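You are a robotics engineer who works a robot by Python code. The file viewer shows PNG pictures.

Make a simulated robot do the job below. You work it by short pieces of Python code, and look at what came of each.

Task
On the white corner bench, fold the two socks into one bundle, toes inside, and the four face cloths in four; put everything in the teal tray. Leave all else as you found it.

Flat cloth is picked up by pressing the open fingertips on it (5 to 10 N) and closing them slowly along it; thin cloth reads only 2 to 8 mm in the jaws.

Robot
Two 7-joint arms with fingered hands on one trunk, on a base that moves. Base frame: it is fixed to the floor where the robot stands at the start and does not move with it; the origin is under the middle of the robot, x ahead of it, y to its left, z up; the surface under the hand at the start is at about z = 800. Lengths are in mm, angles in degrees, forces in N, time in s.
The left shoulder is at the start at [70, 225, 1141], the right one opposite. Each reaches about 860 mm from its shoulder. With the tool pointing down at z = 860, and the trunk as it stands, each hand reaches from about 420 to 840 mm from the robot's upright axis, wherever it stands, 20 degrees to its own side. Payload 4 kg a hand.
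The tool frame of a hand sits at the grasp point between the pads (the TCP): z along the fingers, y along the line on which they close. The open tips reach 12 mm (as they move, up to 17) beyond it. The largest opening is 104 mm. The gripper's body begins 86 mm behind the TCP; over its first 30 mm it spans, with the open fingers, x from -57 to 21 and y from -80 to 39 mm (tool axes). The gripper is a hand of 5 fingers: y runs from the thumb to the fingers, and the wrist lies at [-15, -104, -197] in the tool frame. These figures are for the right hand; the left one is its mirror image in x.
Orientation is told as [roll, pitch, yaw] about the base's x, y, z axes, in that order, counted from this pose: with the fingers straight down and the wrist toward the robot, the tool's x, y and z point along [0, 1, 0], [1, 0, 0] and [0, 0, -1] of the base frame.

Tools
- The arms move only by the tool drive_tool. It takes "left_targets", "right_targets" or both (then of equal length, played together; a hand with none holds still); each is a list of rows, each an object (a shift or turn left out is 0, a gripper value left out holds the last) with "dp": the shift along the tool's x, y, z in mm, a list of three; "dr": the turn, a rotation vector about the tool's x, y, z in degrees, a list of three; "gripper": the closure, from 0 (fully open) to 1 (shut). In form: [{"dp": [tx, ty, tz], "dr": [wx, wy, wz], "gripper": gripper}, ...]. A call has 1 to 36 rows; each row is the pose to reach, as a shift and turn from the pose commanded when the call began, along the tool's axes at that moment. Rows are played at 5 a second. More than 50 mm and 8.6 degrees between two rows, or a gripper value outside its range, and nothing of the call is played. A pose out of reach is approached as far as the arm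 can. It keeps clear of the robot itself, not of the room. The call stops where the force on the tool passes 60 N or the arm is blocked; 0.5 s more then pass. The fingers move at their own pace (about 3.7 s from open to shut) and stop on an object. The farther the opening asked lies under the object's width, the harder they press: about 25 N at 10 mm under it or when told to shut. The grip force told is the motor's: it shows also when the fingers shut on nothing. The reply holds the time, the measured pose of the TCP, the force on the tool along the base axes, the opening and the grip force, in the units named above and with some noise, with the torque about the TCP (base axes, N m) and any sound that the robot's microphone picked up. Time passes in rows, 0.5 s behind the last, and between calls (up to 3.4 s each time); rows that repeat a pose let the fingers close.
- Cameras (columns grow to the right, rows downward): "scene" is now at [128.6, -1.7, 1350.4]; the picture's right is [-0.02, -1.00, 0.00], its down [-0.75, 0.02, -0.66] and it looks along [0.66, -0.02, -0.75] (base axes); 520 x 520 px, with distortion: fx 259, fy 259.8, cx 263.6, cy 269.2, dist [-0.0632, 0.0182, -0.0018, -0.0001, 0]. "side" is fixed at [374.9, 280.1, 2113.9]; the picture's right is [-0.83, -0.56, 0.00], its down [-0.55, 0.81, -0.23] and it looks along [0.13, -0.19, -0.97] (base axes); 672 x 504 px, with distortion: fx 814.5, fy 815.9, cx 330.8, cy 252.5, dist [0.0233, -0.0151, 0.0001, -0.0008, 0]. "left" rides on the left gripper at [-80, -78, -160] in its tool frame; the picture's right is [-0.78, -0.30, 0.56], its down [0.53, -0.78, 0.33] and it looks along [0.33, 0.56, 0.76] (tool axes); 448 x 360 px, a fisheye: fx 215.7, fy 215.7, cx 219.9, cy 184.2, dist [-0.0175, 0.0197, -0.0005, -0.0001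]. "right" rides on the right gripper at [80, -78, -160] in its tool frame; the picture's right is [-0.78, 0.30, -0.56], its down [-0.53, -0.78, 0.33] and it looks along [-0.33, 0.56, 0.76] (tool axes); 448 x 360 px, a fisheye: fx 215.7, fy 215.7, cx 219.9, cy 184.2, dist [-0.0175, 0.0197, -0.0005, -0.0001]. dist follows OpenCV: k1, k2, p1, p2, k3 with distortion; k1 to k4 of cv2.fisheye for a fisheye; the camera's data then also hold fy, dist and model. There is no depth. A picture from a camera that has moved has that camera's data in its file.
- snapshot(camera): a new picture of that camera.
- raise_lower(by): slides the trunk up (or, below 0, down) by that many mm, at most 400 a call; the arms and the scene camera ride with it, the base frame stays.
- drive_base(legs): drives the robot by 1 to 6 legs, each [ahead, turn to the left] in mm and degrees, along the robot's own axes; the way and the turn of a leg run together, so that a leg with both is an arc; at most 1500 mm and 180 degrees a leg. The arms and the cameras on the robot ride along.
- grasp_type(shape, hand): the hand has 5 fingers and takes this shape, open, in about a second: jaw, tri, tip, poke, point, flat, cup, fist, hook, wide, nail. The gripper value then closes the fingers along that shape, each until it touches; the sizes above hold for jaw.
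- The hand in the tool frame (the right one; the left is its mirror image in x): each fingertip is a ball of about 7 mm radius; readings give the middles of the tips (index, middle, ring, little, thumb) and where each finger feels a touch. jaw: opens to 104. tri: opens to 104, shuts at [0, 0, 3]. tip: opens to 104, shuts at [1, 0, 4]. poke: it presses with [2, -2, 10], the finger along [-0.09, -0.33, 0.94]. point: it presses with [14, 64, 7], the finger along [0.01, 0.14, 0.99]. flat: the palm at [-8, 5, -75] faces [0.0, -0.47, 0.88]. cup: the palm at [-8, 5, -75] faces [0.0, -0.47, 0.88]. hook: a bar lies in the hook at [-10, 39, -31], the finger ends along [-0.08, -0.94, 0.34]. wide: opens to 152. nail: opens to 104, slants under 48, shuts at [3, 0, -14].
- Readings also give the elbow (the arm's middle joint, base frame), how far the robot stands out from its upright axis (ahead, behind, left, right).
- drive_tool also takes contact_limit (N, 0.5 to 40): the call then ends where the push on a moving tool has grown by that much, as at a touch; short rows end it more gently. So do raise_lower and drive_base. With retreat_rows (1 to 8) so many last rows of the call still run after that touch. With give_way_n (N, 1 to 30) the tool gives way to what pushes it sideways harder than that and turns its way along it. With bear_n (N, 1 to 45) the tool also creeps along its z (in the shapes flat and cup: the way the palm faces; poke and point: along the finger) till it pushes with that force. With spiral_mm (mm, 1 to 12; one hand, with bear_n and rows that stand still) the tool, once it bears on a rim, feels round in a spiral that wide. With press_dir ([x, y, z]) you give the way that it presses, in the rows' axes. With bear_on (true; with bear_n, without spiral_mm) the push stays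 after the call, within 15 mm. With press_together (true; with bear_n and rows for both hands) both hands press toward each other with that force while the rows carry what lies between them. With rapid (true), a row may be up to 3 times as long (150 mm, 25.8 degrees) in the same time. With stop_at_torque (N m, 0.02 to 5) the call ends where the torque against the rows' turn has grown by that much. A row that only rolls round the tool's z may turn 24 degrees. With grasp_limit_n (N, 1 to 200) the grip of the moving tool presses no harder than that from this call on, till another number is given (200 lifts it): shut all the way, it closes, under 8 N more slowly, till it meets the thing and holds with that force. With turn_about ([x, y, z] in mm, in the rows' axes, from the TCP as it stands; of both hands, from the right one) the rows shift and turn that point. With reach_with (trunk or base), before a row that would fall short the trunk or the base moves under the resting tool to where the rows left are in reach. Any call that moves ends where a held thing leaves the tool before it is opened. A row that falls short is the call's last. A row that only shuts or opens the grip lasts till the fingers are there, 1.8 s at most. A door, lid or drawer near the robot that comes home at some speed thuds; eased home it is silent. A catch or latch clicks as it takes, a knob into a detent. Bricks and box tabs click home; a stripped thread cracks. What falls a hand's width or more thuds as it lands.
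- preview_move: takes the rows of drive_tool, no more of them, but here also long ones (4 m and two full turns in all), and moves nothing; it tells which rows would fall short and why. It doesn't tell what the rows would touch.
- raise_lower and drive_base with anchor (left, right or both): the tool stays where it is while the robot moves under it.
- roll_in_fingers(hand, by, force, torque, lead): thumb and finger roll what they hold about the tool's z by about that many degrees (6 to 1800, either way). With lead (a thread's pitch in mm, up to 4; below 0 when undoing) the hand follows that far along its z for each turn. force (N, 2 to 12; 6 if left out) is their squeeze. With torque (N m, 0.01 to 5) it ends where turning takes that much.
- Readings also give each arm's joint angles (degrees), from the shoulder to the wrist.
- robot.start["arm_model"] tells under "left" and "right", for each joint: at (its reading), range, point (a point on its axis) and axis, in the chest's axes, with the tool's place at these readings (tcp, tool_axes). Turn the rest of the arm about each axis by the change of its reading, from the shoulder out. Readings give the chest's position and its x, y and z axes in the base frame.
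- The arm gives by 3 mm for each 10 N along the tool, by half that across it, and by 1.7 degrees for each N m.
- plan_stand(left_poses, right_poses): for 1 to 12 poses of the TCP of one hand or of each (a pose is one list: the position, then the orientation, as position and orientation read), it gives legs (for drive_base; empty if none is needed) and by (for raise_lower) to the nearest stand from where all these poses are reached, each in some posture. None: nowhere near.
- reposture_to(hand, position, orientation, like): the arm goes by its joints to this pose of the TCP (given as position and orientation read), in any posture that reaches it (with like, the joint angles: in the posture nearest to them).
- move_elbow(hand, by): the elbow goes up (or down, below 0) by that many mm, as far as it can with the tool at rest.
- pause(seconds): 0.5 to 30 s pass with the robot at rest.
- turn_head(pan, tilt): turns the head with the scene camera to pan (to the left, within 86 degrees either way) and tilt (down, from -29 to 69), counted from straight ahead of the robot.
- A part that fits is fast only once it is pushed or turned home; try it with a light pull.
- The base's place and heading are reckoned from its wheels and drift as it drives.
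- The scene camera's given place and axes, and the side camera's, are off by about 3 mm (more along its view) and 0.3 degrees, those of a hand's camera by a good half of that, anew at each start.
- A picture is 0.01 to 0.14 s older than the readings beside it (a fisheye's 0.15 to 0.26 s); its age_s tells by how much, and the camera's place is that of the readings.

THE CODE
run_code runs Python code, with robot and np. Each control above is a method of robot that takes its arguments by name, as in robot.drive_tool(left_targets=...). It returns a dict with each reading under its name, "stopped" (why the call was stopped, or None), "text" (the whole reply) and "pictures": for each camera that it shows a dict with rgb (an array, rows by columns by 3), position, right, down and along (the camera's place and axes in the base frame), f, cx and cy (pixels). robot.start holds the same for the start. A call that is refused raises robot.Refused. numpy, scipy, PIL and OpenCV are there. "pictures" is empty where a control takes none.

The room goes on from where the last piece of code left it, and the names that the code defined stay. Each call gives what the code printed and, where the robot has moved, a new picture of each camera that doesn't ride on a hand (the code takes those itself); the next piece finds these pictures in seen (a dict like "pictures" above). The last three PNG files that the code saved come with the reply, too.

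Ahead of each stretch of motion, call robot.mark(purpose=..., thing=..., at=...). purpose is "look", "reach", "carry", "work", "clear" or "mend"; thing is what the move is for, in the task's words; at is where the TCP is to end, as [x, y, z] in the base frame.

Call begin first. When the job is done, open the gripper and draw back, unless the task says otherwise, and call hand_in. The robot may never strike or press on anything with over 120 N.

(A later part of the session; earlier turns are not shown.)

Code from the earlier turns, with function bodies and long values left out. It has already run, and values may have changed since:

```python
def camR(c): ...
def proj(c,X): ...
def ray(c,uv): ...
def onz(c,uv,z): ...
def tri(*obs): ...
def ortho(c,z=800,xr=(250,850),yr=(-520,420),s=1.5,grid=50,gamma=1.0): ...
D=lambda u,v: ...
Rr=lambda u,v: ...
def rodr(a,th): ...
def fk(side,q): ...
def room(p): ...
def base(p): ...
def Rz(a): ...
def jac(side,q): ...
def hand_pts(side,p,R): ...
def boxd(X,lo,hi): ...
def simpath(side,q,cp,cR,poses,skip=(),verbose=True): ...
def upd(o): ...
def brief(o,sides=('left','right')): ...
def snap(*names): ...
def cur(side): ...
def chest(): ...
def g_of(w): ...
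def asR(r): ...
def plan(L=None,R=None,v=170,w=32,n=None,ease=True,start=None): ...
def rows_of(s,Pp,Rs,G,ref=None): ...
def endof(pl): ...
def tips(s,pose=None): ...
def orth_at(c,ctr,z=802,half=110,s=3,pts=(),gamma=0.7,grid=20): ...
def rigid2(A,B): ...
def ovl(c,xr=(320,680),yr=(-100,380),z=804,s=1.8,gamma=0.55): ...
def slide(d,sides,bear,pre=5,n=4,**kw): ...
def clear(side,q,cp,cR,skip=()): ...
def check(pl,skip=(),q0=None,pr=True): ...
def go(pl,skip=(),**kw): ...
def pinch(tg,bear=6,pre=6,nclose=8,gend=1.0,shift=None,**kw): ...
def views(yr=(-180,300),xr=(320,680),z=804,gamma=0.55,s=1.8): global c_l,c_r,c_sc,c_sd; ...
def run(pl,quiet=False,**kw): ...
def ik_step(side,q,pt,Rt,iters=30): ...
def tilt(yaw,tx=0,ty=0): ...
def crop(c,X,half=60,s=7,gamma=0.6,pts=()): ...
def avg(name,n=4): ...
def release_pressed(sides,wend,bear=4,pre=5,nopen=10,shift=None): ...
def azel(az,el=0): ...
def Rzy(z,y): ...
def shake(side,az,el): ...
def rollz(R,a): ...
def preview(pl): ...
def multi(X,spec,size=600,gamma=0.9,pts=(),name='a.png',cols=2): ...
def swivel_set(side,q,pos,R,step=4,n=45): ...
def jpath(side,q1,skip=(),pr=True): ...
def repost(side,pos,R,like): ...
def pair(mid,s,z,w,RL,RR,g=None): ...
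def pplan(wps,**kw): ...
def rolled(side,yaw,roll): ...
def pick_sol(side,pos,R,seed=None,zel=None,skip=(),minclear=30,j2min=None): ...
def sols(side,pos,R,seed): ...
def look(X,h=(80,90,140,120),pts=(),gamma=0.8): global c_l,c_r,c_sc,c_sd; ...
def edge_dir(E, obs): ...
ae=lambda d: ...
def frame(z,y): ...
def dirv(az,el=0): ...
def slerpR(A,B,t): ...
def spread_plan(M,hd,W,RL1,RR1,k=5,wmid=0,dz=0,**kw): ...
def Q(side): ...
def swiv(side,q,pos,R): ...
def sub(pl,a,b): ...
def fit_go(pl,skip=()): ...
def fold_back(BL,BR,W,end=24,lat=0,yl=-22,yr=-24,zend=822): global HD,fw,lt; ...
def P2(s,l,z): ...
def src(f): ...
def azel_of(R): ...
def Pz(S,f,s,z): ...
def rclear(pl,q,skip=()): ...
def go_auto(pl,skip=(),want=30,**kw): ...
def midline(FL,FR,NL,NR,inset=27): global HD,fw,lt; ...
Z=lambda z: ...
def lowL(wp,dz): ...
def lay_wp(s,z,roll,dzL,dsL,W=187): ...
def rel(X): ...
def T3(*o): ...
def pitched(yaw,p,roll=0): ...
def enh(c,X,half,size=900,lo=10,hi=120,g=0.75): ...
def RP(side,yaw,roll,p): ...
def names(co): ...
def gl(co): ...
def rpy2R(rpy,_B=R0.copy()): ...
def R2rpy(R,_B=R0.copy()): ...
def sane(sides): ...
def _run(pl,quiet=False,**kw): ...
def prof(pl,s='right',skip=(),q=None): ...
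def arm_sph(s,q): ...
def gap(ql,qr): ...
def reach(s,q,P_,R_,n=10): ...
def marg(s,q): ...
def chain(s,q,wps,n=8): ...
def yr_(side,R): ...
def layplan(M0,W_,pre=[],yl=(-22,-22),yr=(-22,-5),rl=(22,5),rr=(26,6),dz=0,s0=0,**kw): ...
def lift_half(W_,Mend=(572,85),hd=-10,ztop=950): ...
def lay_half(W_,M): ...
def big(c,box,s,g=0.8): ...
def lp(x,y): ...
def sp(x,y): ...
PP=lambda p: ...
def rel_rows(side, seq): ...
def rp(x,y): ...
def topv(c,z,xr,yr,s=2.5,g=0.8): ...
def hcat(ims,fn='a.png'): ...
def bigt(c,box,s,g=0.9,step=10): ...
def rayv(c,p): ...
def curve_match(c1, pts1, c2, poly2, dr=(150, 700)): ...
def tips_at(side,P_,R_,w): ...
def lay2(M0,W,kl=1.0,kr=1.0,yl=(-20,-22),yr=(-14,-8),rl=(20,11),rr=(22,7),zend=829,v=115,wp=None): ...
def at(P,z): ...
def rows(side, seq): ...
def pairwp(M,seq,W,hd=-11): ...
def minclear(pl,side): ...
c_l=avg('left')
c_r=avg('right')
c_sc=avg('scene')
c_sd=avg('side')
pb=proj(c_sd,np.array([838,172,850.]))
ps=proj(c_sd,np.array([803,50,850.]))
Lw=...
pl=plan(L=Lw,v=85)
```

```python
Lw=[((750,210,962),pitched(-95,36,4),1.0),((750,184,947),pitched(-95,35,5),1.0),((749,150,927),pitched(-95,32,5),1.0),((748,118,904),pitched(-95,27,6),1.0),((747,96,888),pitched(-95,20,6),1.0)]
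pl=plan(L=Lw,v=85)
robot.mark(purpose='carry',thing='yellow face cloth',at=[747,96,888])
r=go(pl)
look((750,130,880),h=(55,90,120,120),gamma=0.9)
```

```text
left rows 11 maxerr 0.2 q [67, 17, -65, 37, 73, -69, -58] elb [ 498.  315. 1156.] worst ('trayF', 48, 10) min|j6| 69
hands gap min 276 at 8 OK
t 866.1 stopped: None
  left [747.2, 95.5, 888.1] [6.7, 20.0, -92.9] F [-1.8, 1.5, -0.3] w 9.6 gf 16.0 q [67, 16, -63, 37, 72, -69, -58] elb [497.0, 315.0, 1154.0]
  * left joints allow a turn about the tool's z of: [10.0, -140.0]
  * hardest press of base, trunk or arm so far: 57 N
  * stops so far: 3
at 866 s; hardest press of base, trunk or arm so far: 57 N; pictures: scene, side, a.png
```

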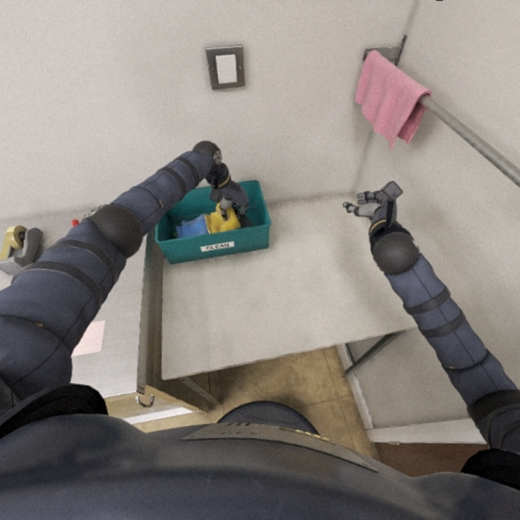

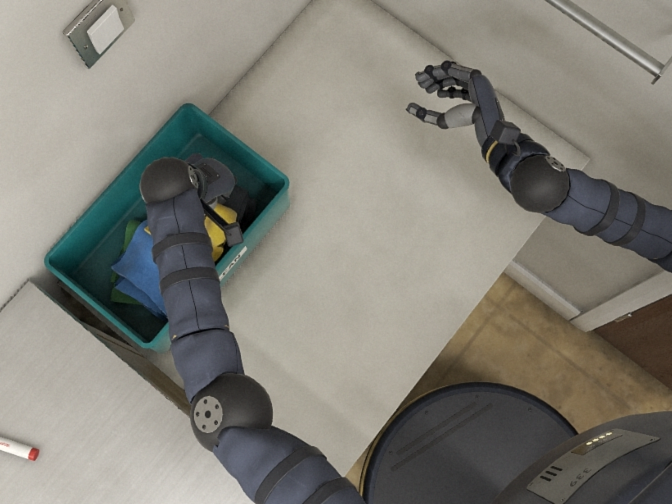

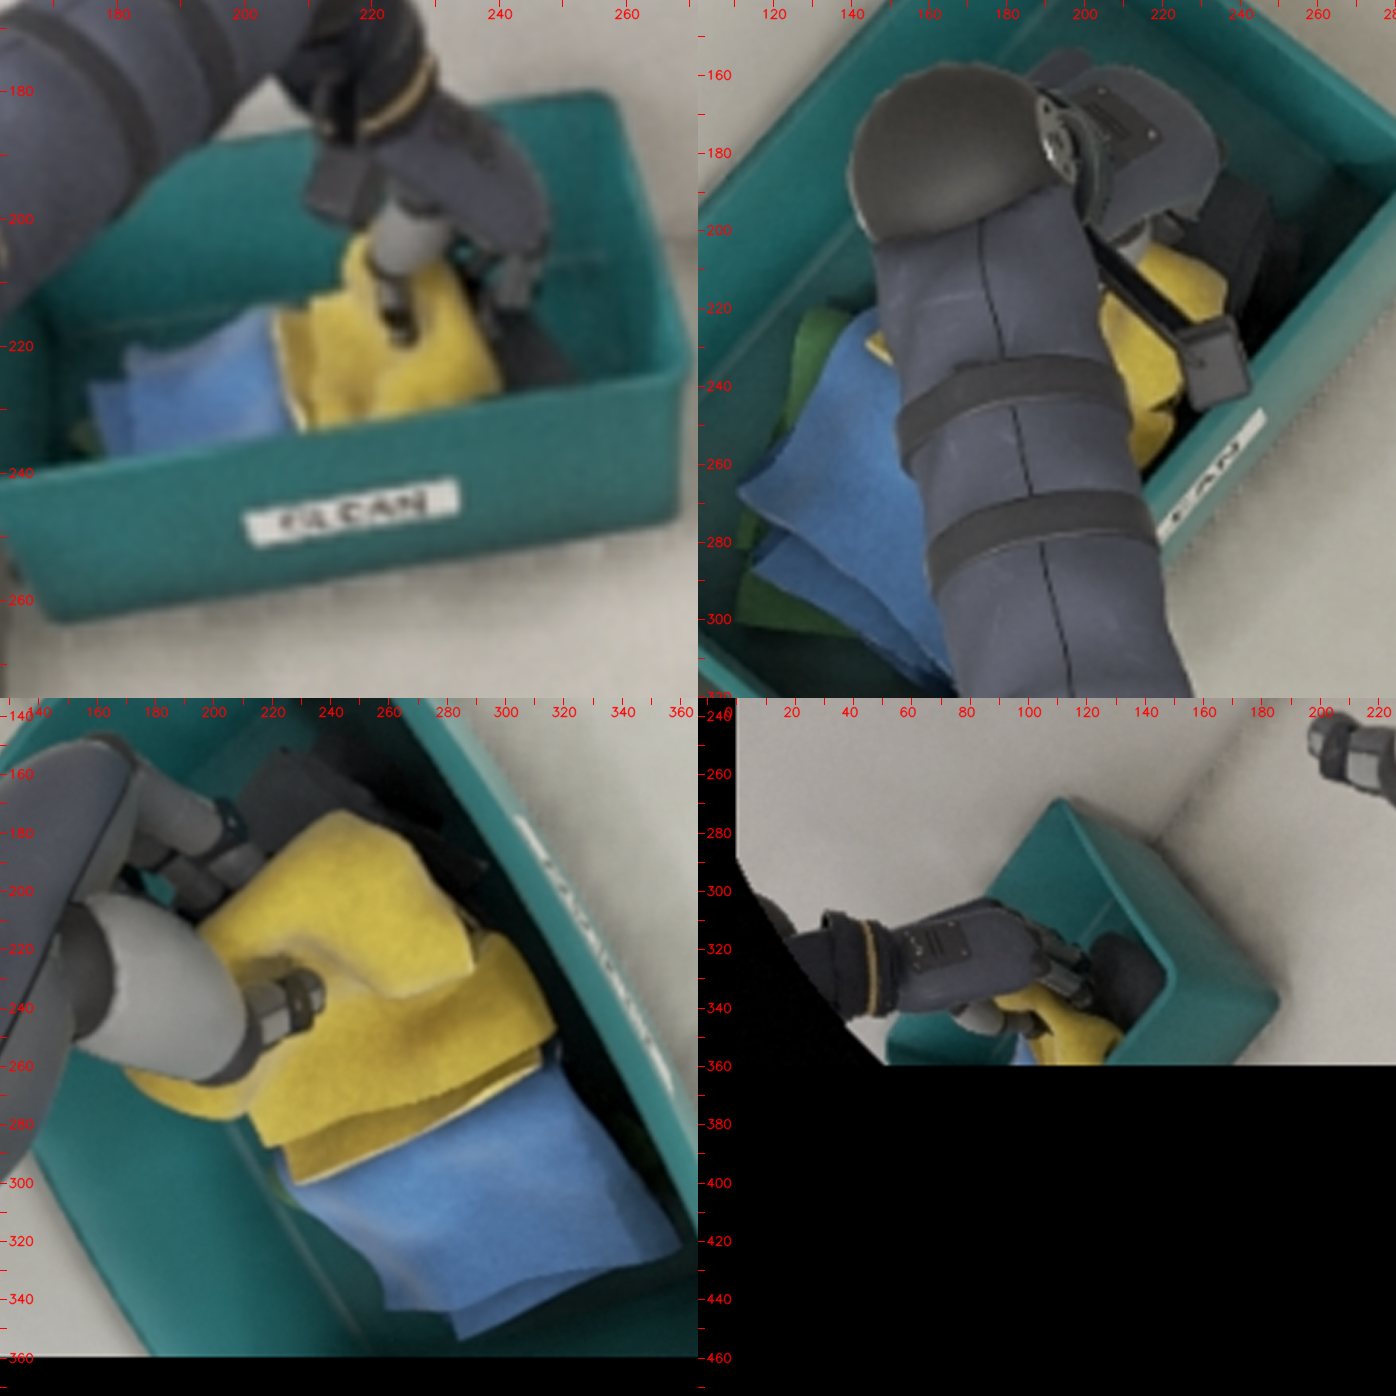

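```python
pl={'left':rows('left',[(2,(746,88,881),pitched(-95,16,6),1.0),(4,(746,82,876),pitched(-95,12,6),1.0),(7,(746,74,877),pitched(-95,10,6),g_of(27)),(11,(745,66,880),pitched(-95,8,6),g_of(46))])}
robot.mark(purpose='clear',thing='yellow face cloth',at=[745,66,880])
r=go(pl)
look((750,90,870),h=(50,90,120,110),gamma=0.9)
```

```text
left rows 11 maxerr 0.2 q [64, 16, -57, 35, 79, -64, -66] elb [ 492.  316. 1140.] worst ('trayR', 33, 10) min|j6| 64
hands gap min 271 at 10 OK
t 868.7 stopped: None
  left [745.2, 65.8, 880.7] [5.8, 7.9, -94.0] F [-0.9, 2.0, -1.7] w 45.5 gf 0.0 q [64, 16, -56, 34, 79, -64, -66] elb [492.0, 315.0, 1141.0]
  * left joints allow a turn about the tool's z of: [10.0, -140.0]
  * hardest press of base, trunk or arm so far: 57 N
  * stops so far: 3
at 870 s; hardest press of base, trunk or arm so far: 57 N; pictures: scene, side, a.png
```

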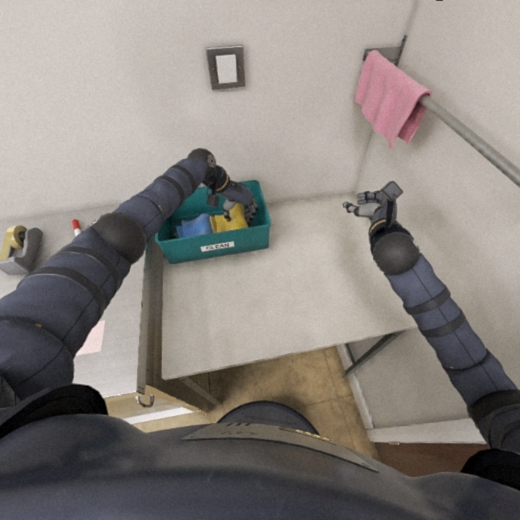

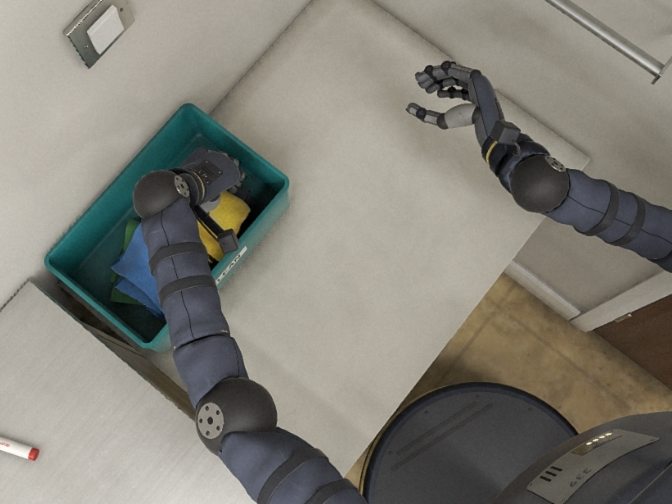

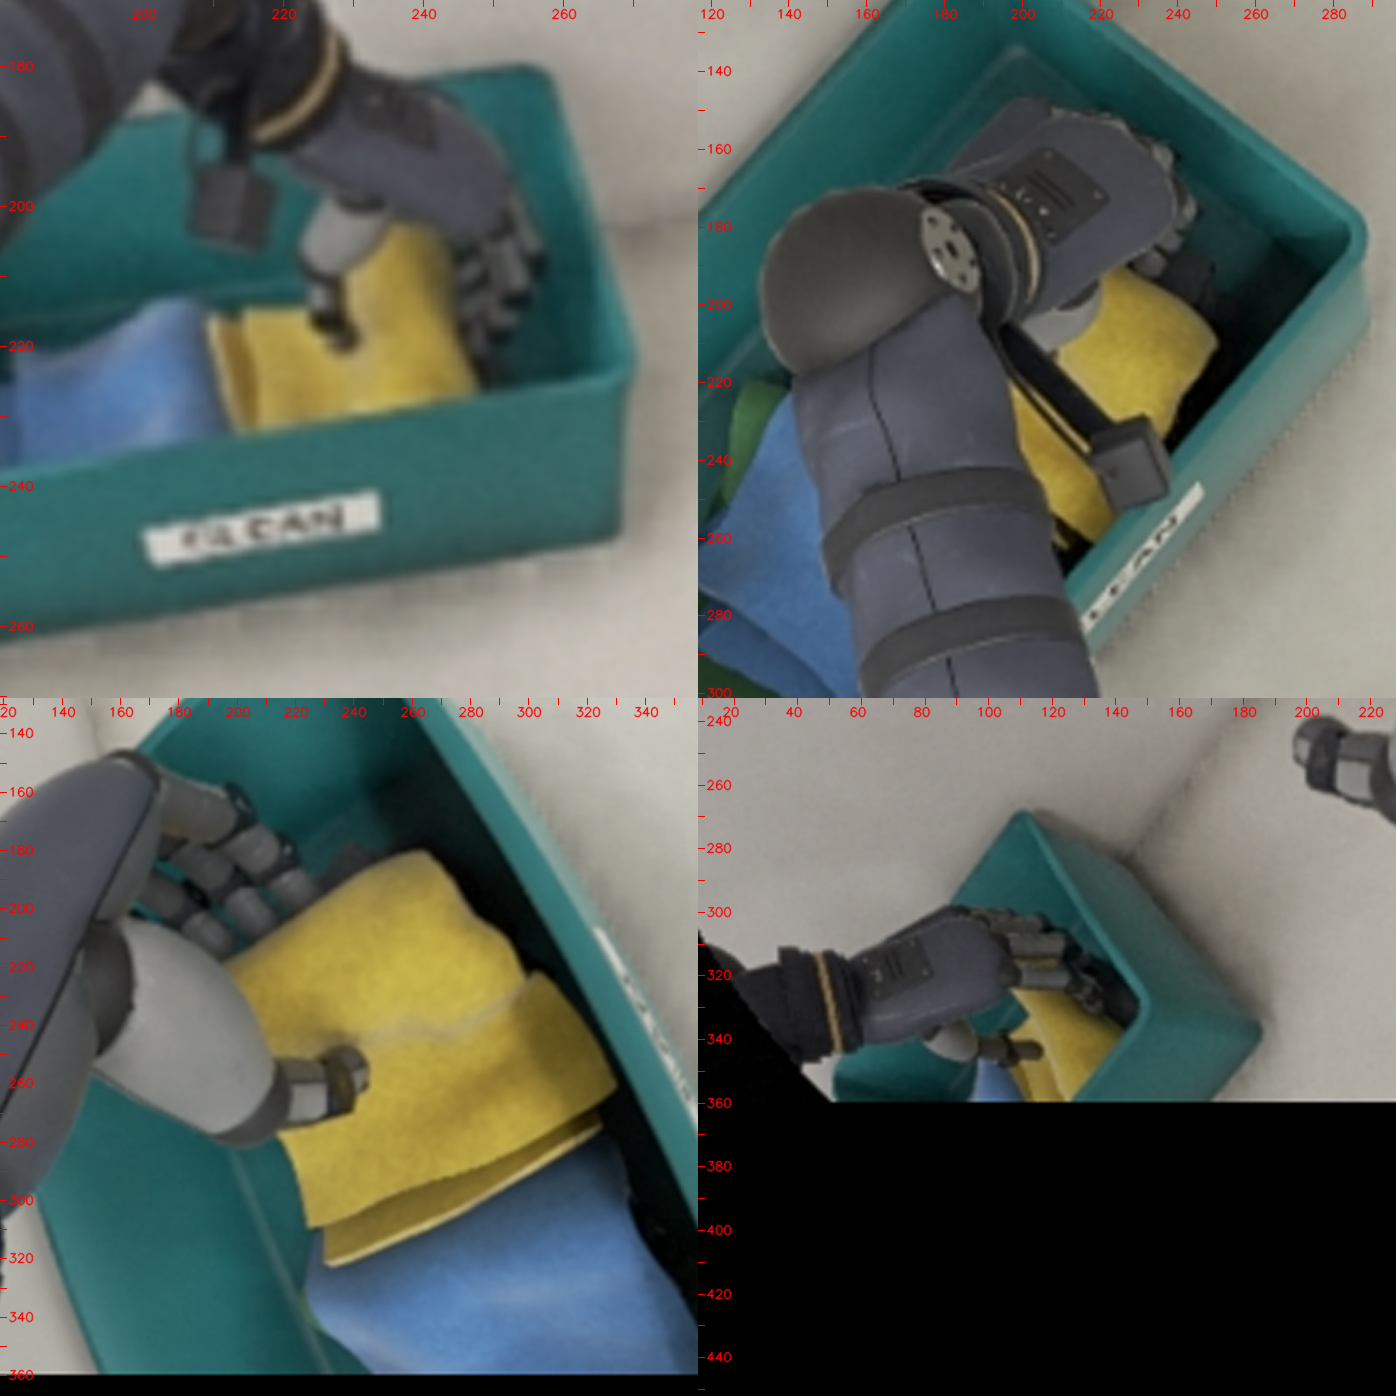

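```python
print('finger back',np.round(onz(c_sd,(245,172),905)),'rim inner',np.round(onz(c_sd,(262,160),914)))
pl={'left':rows('left',[(3,(745,58,886),pitched(-95,-5,6),g_of(56)),(6,(745,51,897),pitched(-95,-18,6),g_of(64)),(8,(743,50,925),pitched(-95,-20,6),g_of(64))])}
check(pl); prof(pl,'left')
```

```text
finger back [729.   9. 905.] rim inner [716. -20. 914.]
left rows 8 maxerr 0.0 q [56, 21, -39, 39, 98, -64, -84] elb [ 482.  355. 1112.] worst ('trayR', 37, 0) min|j6| 62
hands gap min 271 at 7 OK
[('trayR', 34), ('trayR', 37), ('trayR', 37), ('trayR', 37), ('trayR', 38), ('trayR', 38), ('trayR', 37), ('trayR', 37), ('trayR', 41)]
at 870 s; hardest press of base, trunk or arm so far: 57 N; pictures: none, as the robot has not moved
```

```python
robot.mark(purpose='clear',thing='yellow face cloth',at=[743,50,925])
r=go(pl)
look((750,90,870),h=(50,90,130,110),gamma=0.9)
```

```text
left rows 8 maxerr 0.0 q [56, 21, -39, 39, 98, -64, -84] elb [ 482.  355. 1112.] worst ('trayR', 37, 0) min|j6| 62
hands gap min 271 at 7 OK
t 871.8 stopped: None
  left [742.6, 50.5, 924.9] [6.2, -19.7, -97.1] F [1.4, -0.1, -0.4] w 62.5 gf 0.1 q [57, 22, -41, 40, 100, -64, -84] elb [483.0, 358.0, 1114.0]
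  * left joints allow a turn about the tool's z of: [10.0, -40.0]
  * hardest press of base, trunk or arm so far: 57 N
  * stops so far: 3
at 872 s; hardest press of base, trunk or arm so far: 57 N; pictures: scene, side, a.png
```

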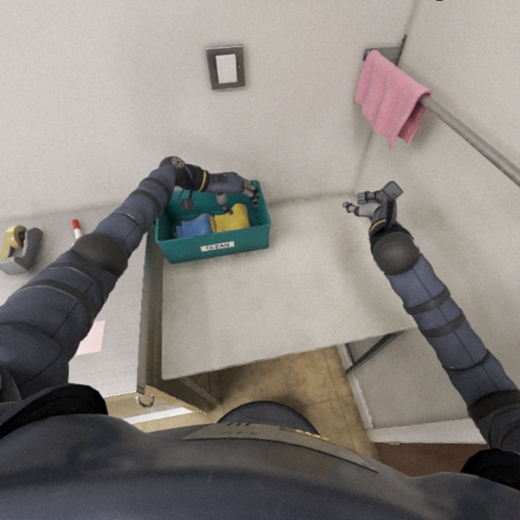

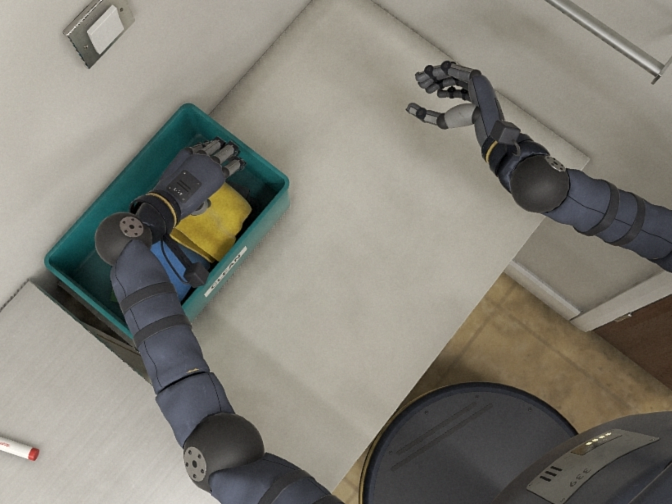

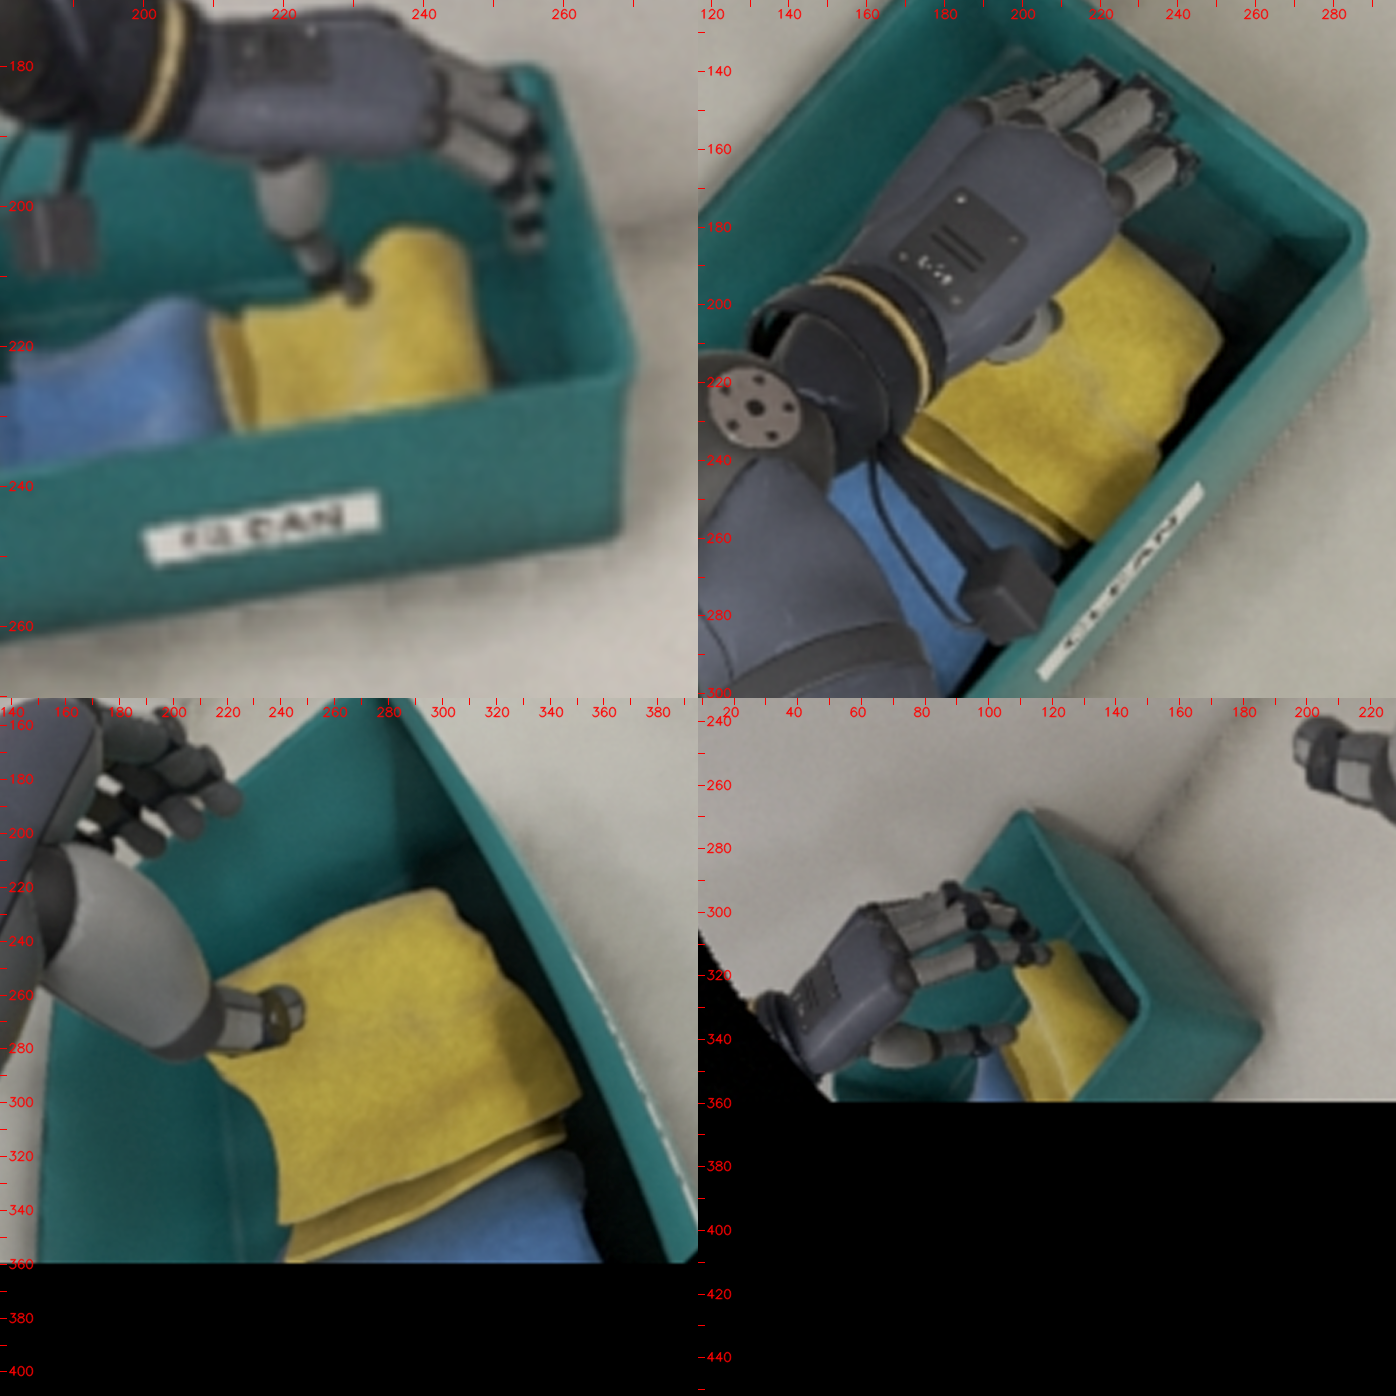

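```python
c_sc=avg('scene',6); c_r=avg('right',6)
K=np.array([622,-300,1134.]); print(proj(c_sc,K),proj(c_r,K))
pk=proj(c_r,K)
hcat([bigt(c_sc,(345,40,445,160),7),bigt(c_r,(60,0,280,170),4.6)],'a.png')
```

```text
[390.48380894 147.36766803] [187.90183397  87.4457677 ]
at 872 s; hardest press of base, trunk or arm so far: 57 N; pictures: a.png
```

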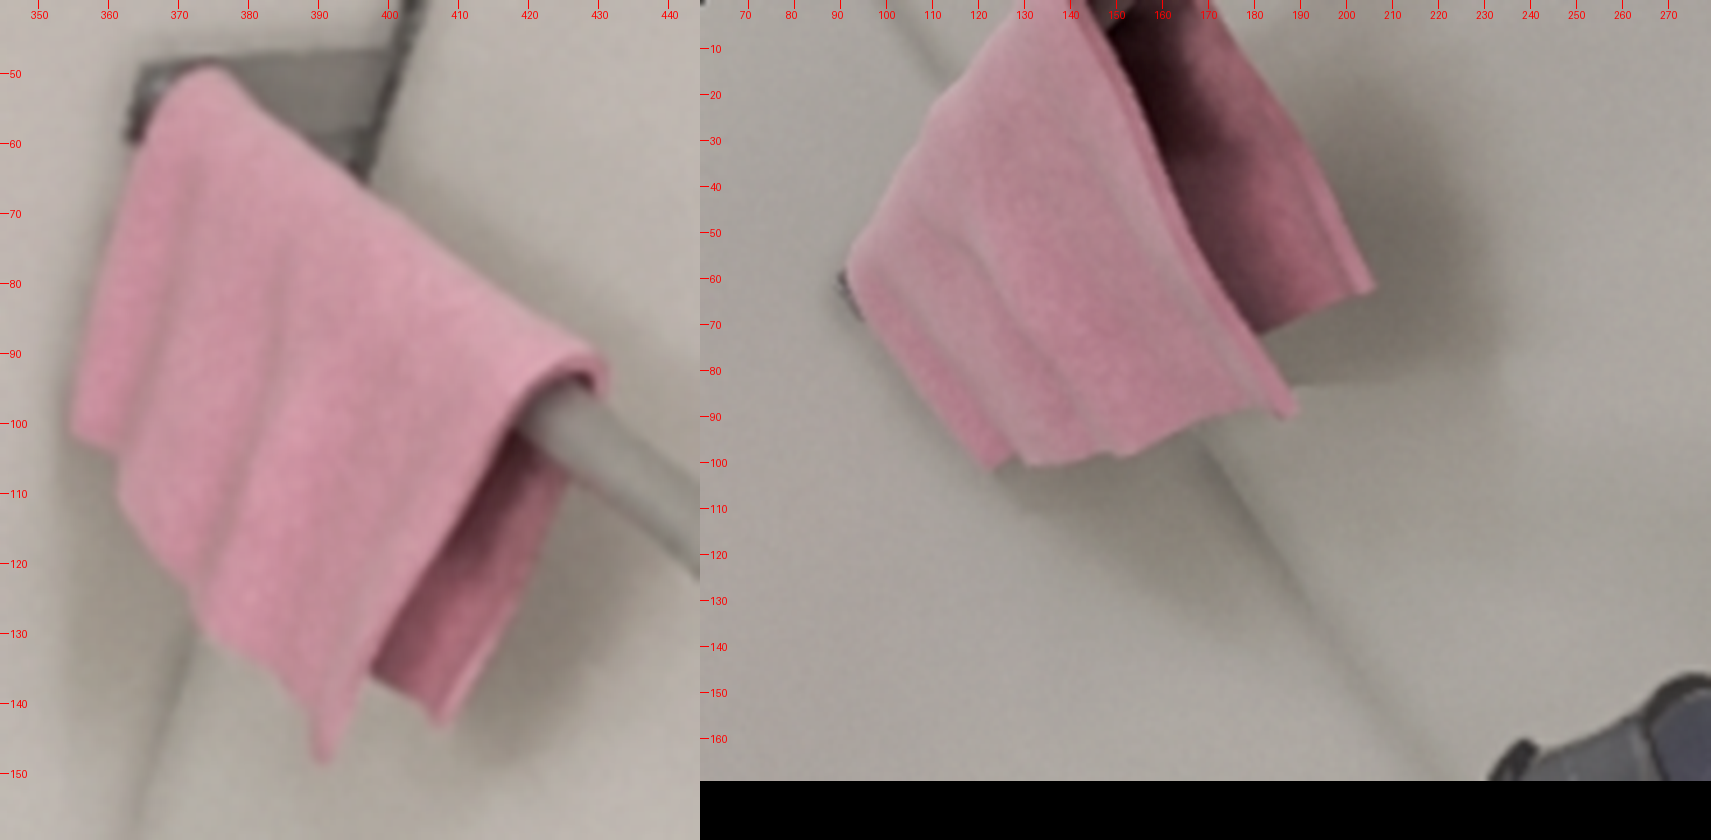

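```python
K,e=tri((c_sc,(390.5,149)),(c_r,(188.5,90))); print(np.round(K),e)
K2,e=tri((c_sc,(407.5,143.5)),(c_r,(206,62.5))); print('back',np.round(K2),e)
K3,e=tri((c_sc,(355,101.5)),(c_r,(123,102))); print('far',np.round(K3),e)
curve_match(c_r,[(178,73),(168,56),(160,36)],c_sc,[(390.5,149),(394,141),(398,132),(405,118),(412,106),(418,97)],dr=(150,450))
Rw=[((553,-225,1088),shake('right',7,-12),g_of(30)),((556,-262,1125),shake('right',-2,2),g_of(30)),((570,-283,1143),shake('right',-6,10),g_of(30))]
Lw=[((735,62,975),pitched(-95,-20,6),g_of(58)),((650,125,1020),pitched(-96,-18,14),g_of(48)),((560,175,1030),shake('left',-20,-58) if False else pitched(-98,-15,25),g_of(38))]
pl=plan(L=Lw,R=Rw,v=150,w=30)
check(pl,skip=('pink',)); prof(pl,'right',skip=('pink',)); prof(pl,'left')
print(np.round(shake('left',-114,-32),2)); print(np.round(pitched(-98,-15,25),2))
```

```text
[ 618. -297. 1133.] [0.5, 0.9]
back [ 607. -331. 1148.] [0.1, 0.2]
far [ 836. -314. 1146.] [0.3, 0.4]
(178, 73) [ 605. -286. 1158.] 0.0
(168, 56) [ 608. -290. 1179.] 0.1
(160, 36) [ 622. -307. 1204.] 0.1
left rows 12 maxerr 0.1 q [28, 67, -35, 122, 87, -42, -50] elb [ 387.  610. 1159.] worst ('trayR', 45, 0) min|j6| 42
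right rows 12 maxerr 0.1 q [20, 11, -19, 102, -55, -45, 157] elb [ 104. -151.  974.] worst ('wallR', 30, 0) min|j6| 45
hands gap min 273 at 0 OK
[('wallR', 28), ('wallR', 30), ('wallR', 35), ('wallR', 44), ('wallR', 56), ('wallR', 64), ('wallR', 73), ('wallR', 77), ('wallR', 71), ('wallR', 65), ('wallR', 61), ('wallR', 59), ('wallR', 58)]
[('trayR', 42), ('trayR', 45), ('trayR', 54), ('trayR', 70), ('trayF', 76), ('trayF', 79), ('trayF', 83), ('trayF', 91), ('trayF', 101), ('trayF', 116), ('trayF', 132), ('trayF', 145), ('trayF', 151)]
[[ 0.22  0.91 -0.34]
 [ 0.48 -0.41 -0.77]
 [-0.85 -0.   -0.53]]
[[ 0.9  -0.24  0.37]
 [-0.13 -0.94 -0.31]
 [ 0.42  0.23 -0.88]]
at 872 s; hardest press of base, trunk or arm so far: 57 N; pictures: none, as the robot has not moved
```

```python
Rw=[((553,-225,1088),shake('right',7,-12),g_of(30)),((555,-261,1125),shake('right',-2,2),g_of(30)),((566,-281,1143),shake('right',-6,8),g_of(30))]
Lw=[((733,62,975),pitched(-94,-18,7),g_of(58)),((650,125,1020),RP('left',-72,18,8),g_of(48)),((550,180,1035),rolled('left',-44,34),g_of(38))]
pl=plan(L=Lw,R=Rw,v=150,w=32)
ck=check(pl,skip=('pink',)); assert ck['ok']
robot.mark(purpose='reach',thing='pink face cloth',at=[566,-281,1143])
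r=go(pl,skip=('pink',))
c_sc=avg('scene',5); c_r=avg('right',5); c_sd=avg('side',5)
hcat([bigt(c_sc,(350,80,460,200),7),bigt(c_r,(110,110,290,290),4.6)],'a.png')
topv(c_sd,860,(660,900),(-40,330),2.5,0.7).save('o1.png')
```

```text
left rows 15 maxerr 0.2 q [35, 68, -41, 115, 91, -49, 24] elb [ 398.  605. 1171.] worst ('trayR', 45, 0) min|j6| 49
right rows 15 maxerr 0.2 q [20, 13, -20, 104, -52, -47, 153] elb [ 101. -156.  975.] worst ('wallR', 30, 0) min|j6| 47
hands gap min 273 at 0 OK
left rows 15 maxerr 0.2 q [35, 68, -41, 115, 91, -49, 24] elb [ 398.  605. 1171.] worst ('trayR', 45, 0) min|j6| 49
right rows 15 maxerr 0.2 q [20, 13, -20, 104, -52, -47, 153] elb [ 101. -156.  975.] worst ('wallR', 30, 0) min|j6| 47
hands gap min 273 at 0 OK
t 875.2 stopped: None
  left [549.7, 180.4, 1034.0] [-34.1, -0.6, -44.2] F [0.6, 1.6, -0.5] w 37.7 gf 0.1 q [35, 68, -41, 115, 91, -48, 22] elb [397.0, 607.0, 1173.0]
  right [565.8, -281.2, 1143.0] [98.0, 0.0, -95.9] F [-1.0, -0.1, -0.8] w 32.2 gf 0.1 q [20, 12, -20, 104, -52, -46, 153] elb [100.0, -154.0, 975.0]
  * left joints allow a turn about the tool's z of: [180.0, -190.0]
  * right joints allow a turn about the tool's z of: [140.0, -300.0]
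  * hardest press of base, trunk or arm so far: 57 N
  * stops so far: 3
at 875 s; hardest press of base, trunk or arm so far: 57 N; pictures: scene, side, a.png, o1.png
```

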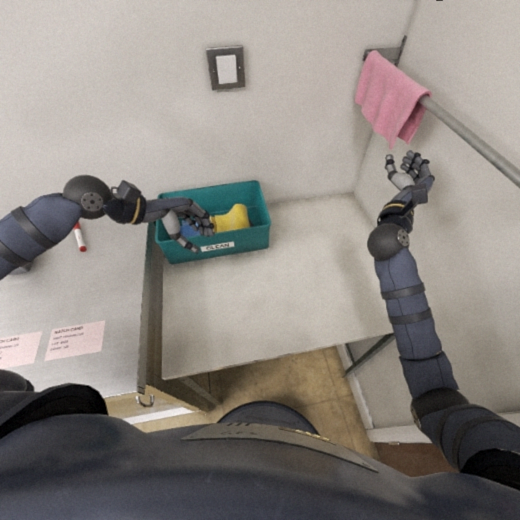

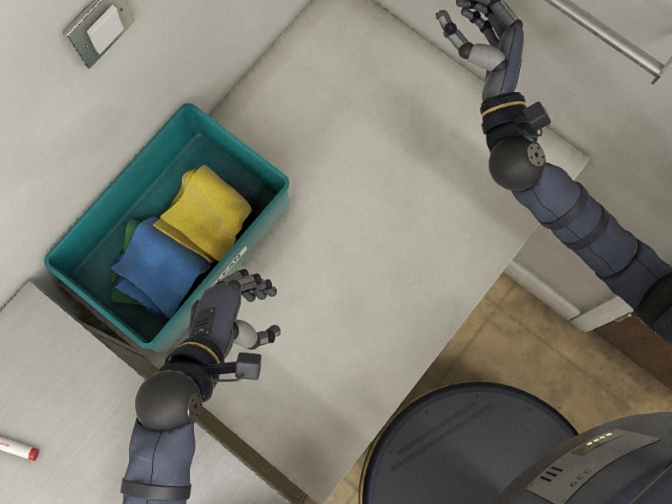

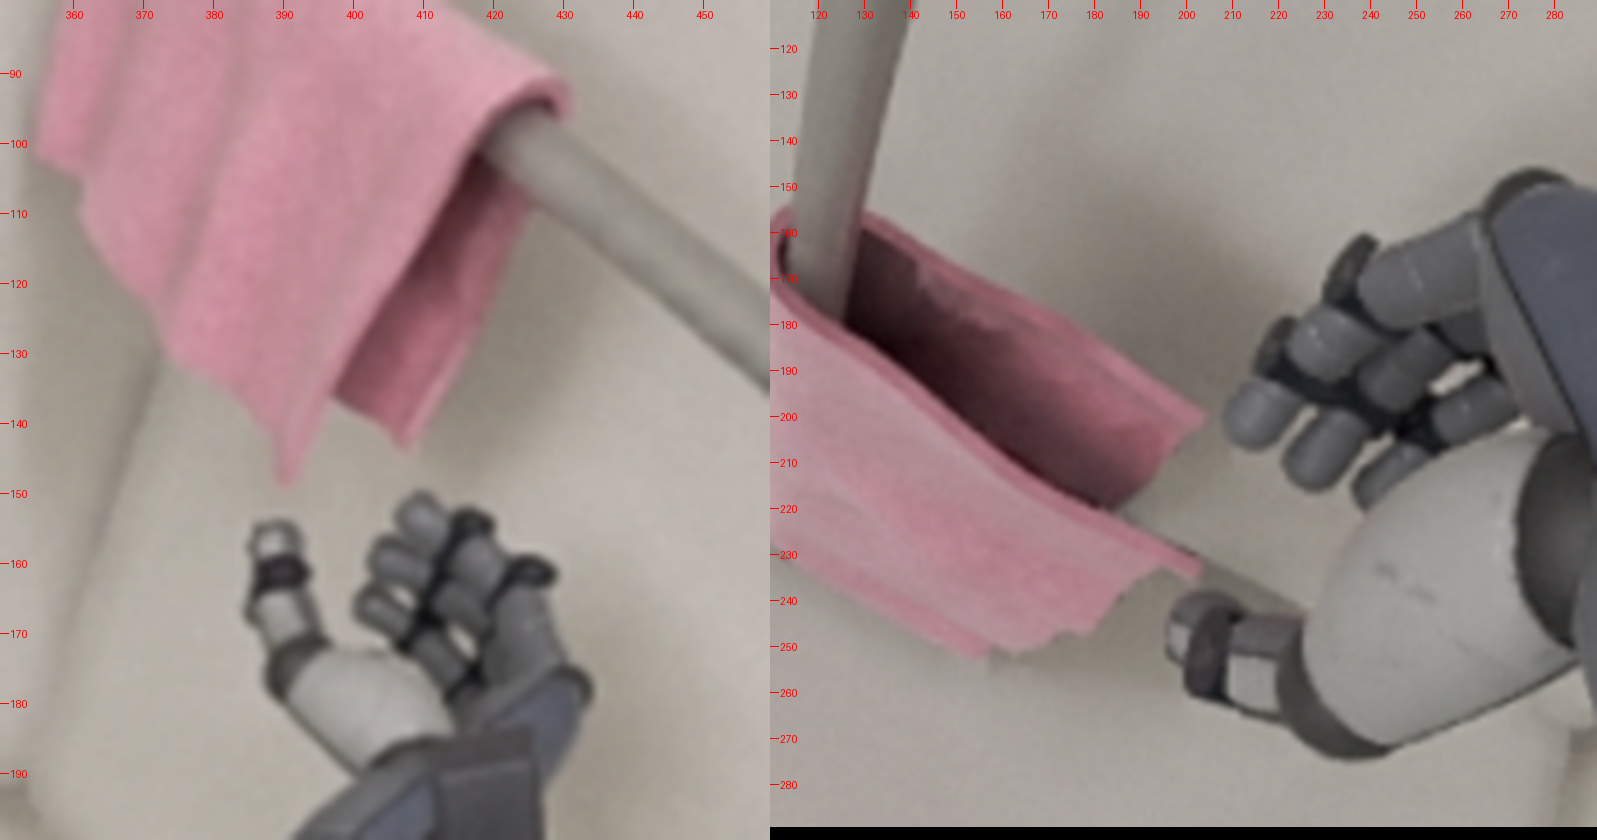

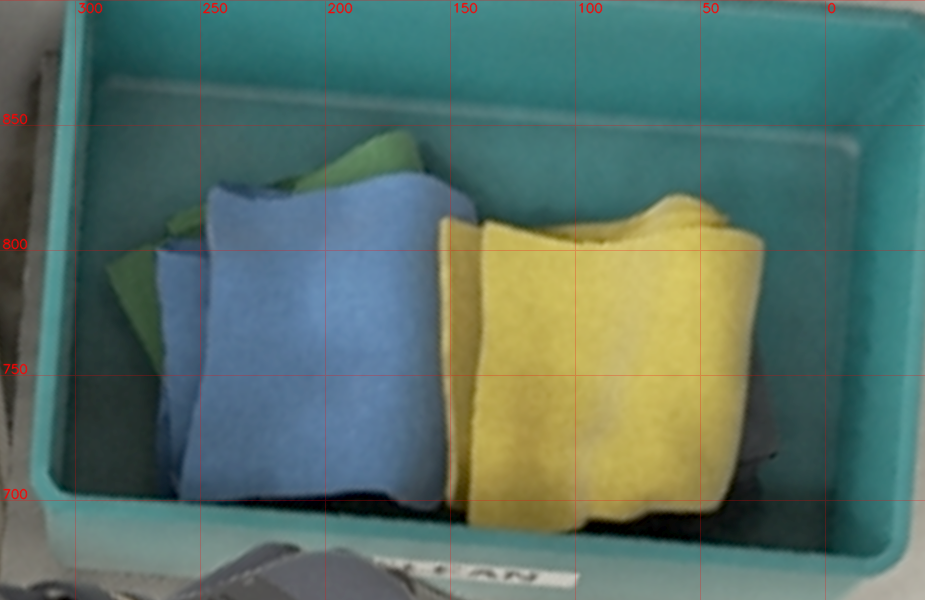

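```python
K,e=tri((c_sc,(390.5,149)),(c_r,(203,234.5))); print(np.round(K),e)
Ed=curve_match(c_r,[(195,228),(185,222),(172,216),(160,208)],c_sc,[(391,149),(394,141),(398,132),(405,118),(412,106),(418,97)],dr=(150,450))
Bt=curve_match(c_r,[(193,234),(186,239),(178,246.5),(165,251)],c_sc,[(390.5,149),(388,140),(383,136),(375,130),(371,123),(362,112)],dr=(150,450))
print(np.round(tips('right')))
```

```text
[ 611. -290. 1138.] [0.7, 1.3]
(195, 228) [ 610. -291. 1148.] 0.0
(185, 222) [ 613. -294. 1160.] 0.0
(172, 216) [ 610. -292. 1176.] 0.1
(160, 208) [ 611. -294. 1191.] 0.1
(193, 234) [ 679. -316. 1130.] 0.0
(186, 239) [ 683. -306. 1136.] 0.0
(178, 246.5) [ 690. -293. 1142.] 0.9
(165, 251) [ 659. -268. 1161.] 0.5
[[ 566. -304. 1150.]
 [ 569. -304. 1133.]
 [ 567. -305. 1116.]
 [ 557. -306. 1099.]
 [ 571. -259. 1143.]]
at 875 s; hardest press of base, trunk or arm so far: 57 N; pictures: none, as the robot has not moved
```

```python
RPk=shake('right',-6,8)
pl=plan(R=[((596,-290,1150),RPk,g_of(28)),((627,-296,1154),RPk,g_of(27))],v=70)
robot.mark(purpose='reach',thing='pink face cloth',at=[627,-296,1154])
r=go(pl,skip=('pink',))
c_sc=avg('scene',5); c_r=avg('right',5)
hcat([bigt(c_sc,(360,95,440,175),10),bigt(c_r,(150,160,280,280),6.6)],'a.png')
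```

```text
right rows 7 maxerr 0.2 q [30, 9, -20, 90, -53, -44, 155] elb [ 157. -156.  999.] worst ('wallR', 50, 5) min|j6| 44
hands gap min 304 at 6 OK
t 877.7 stopped: None
  right [625.9, -297.0, 1153.7] [97.9, 0.1, -96.5] F [0.2, -0.9, -0.3] w 27.4 gf 0.1 q [30, 9, -21, 90, -53, -44, 156] elb [156.0, -157.0, 999.0]
  * right joints allow a turn about the tool's z of: [220.0, -330.0]
  * hardest press of base, trunk or arm so far: 57 N
  * stops so far: 3
at 878 s; hardest press of base, trunk or arm so far: 57 N; pictures: scene, side, a.png
```

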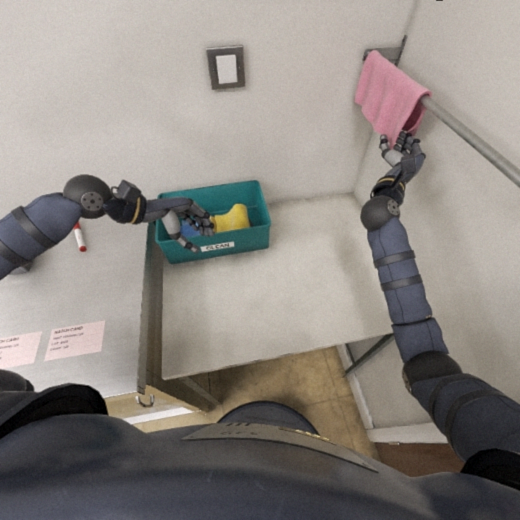

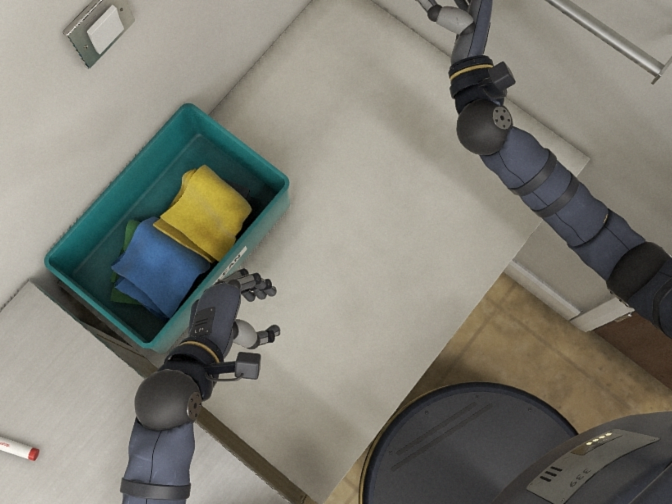

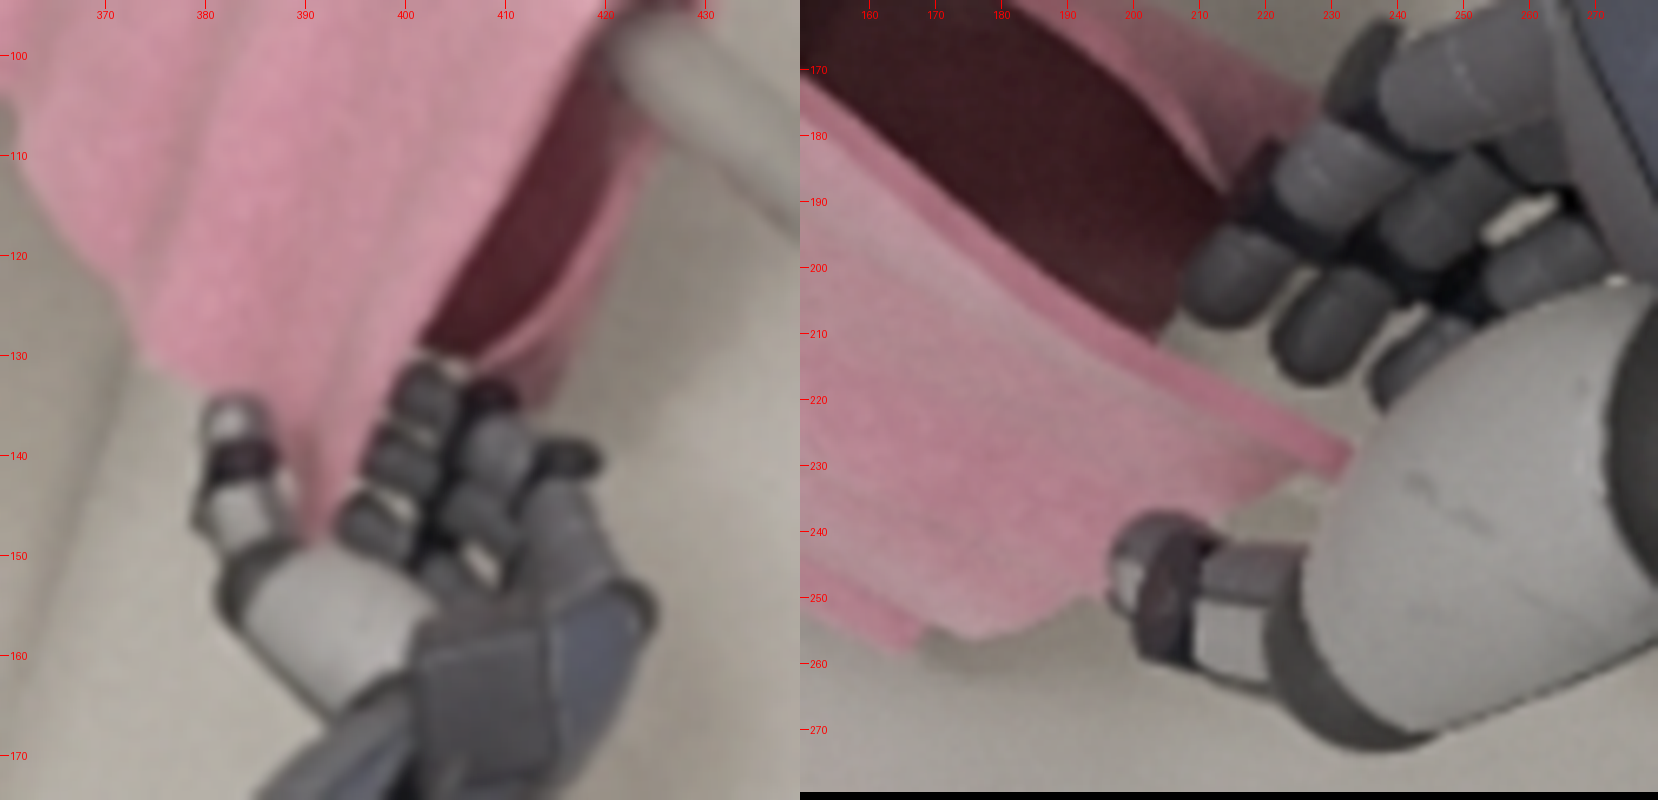

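```python
K,e=tri((c_sc,(390.5,149)),(c_r,(233,230.5))); P0,Rc=cur('right'); print(np.round(K),e,np.round((K-P0)@Rc))
d=(K-P0)@Rc
adv=float(np.clip(d[2]+13,0,6)); print('advance',adv)
Pg=P0+Rc[:,2]*adv
pl={'right':rows('right',[(2,Pg,Rc,g_of(17)),(5,Pg,Rc,1.0),(7,Pg,Rc,1.0)])}
r=run(pl,grasp_limit_n=14)
c_sc=avg('scene',5); c_r=avg('right',5)
hcat([bigt(c_sc,(360,95,440,175),10),bigt(c_r,(150,160,280,280),6.6)],'a.png')
```

```text
[ 607. -288. 1142.] [0.6, 1.4] [ -8.  -7. -22.]
advance 0.0
t 880.5 stopped: None
  right [626.0, -297.0, 1153.7] [98.0, 0.1, -96.5] F [0.3, -0.9, -0.3] w 5.9 gf 14.2 q [30, 9, -21, 90, -53, -44, 156] elb [156.0, -157.0, 999.0]
  * left_mean force: [0.31, 2.29, -0.43]
  * right_mean force: [0.25, -0.93, -0.33]
  * right joints allow a turn about the tool's z of: [220.0, -330.0]
  * hardest press of base, trunk or arm so far: 57 N
  * stops so far: 3
at 881 s; hardest press of base, trunk or arm so far: 57 N; pictures: scene, side, a.png
```

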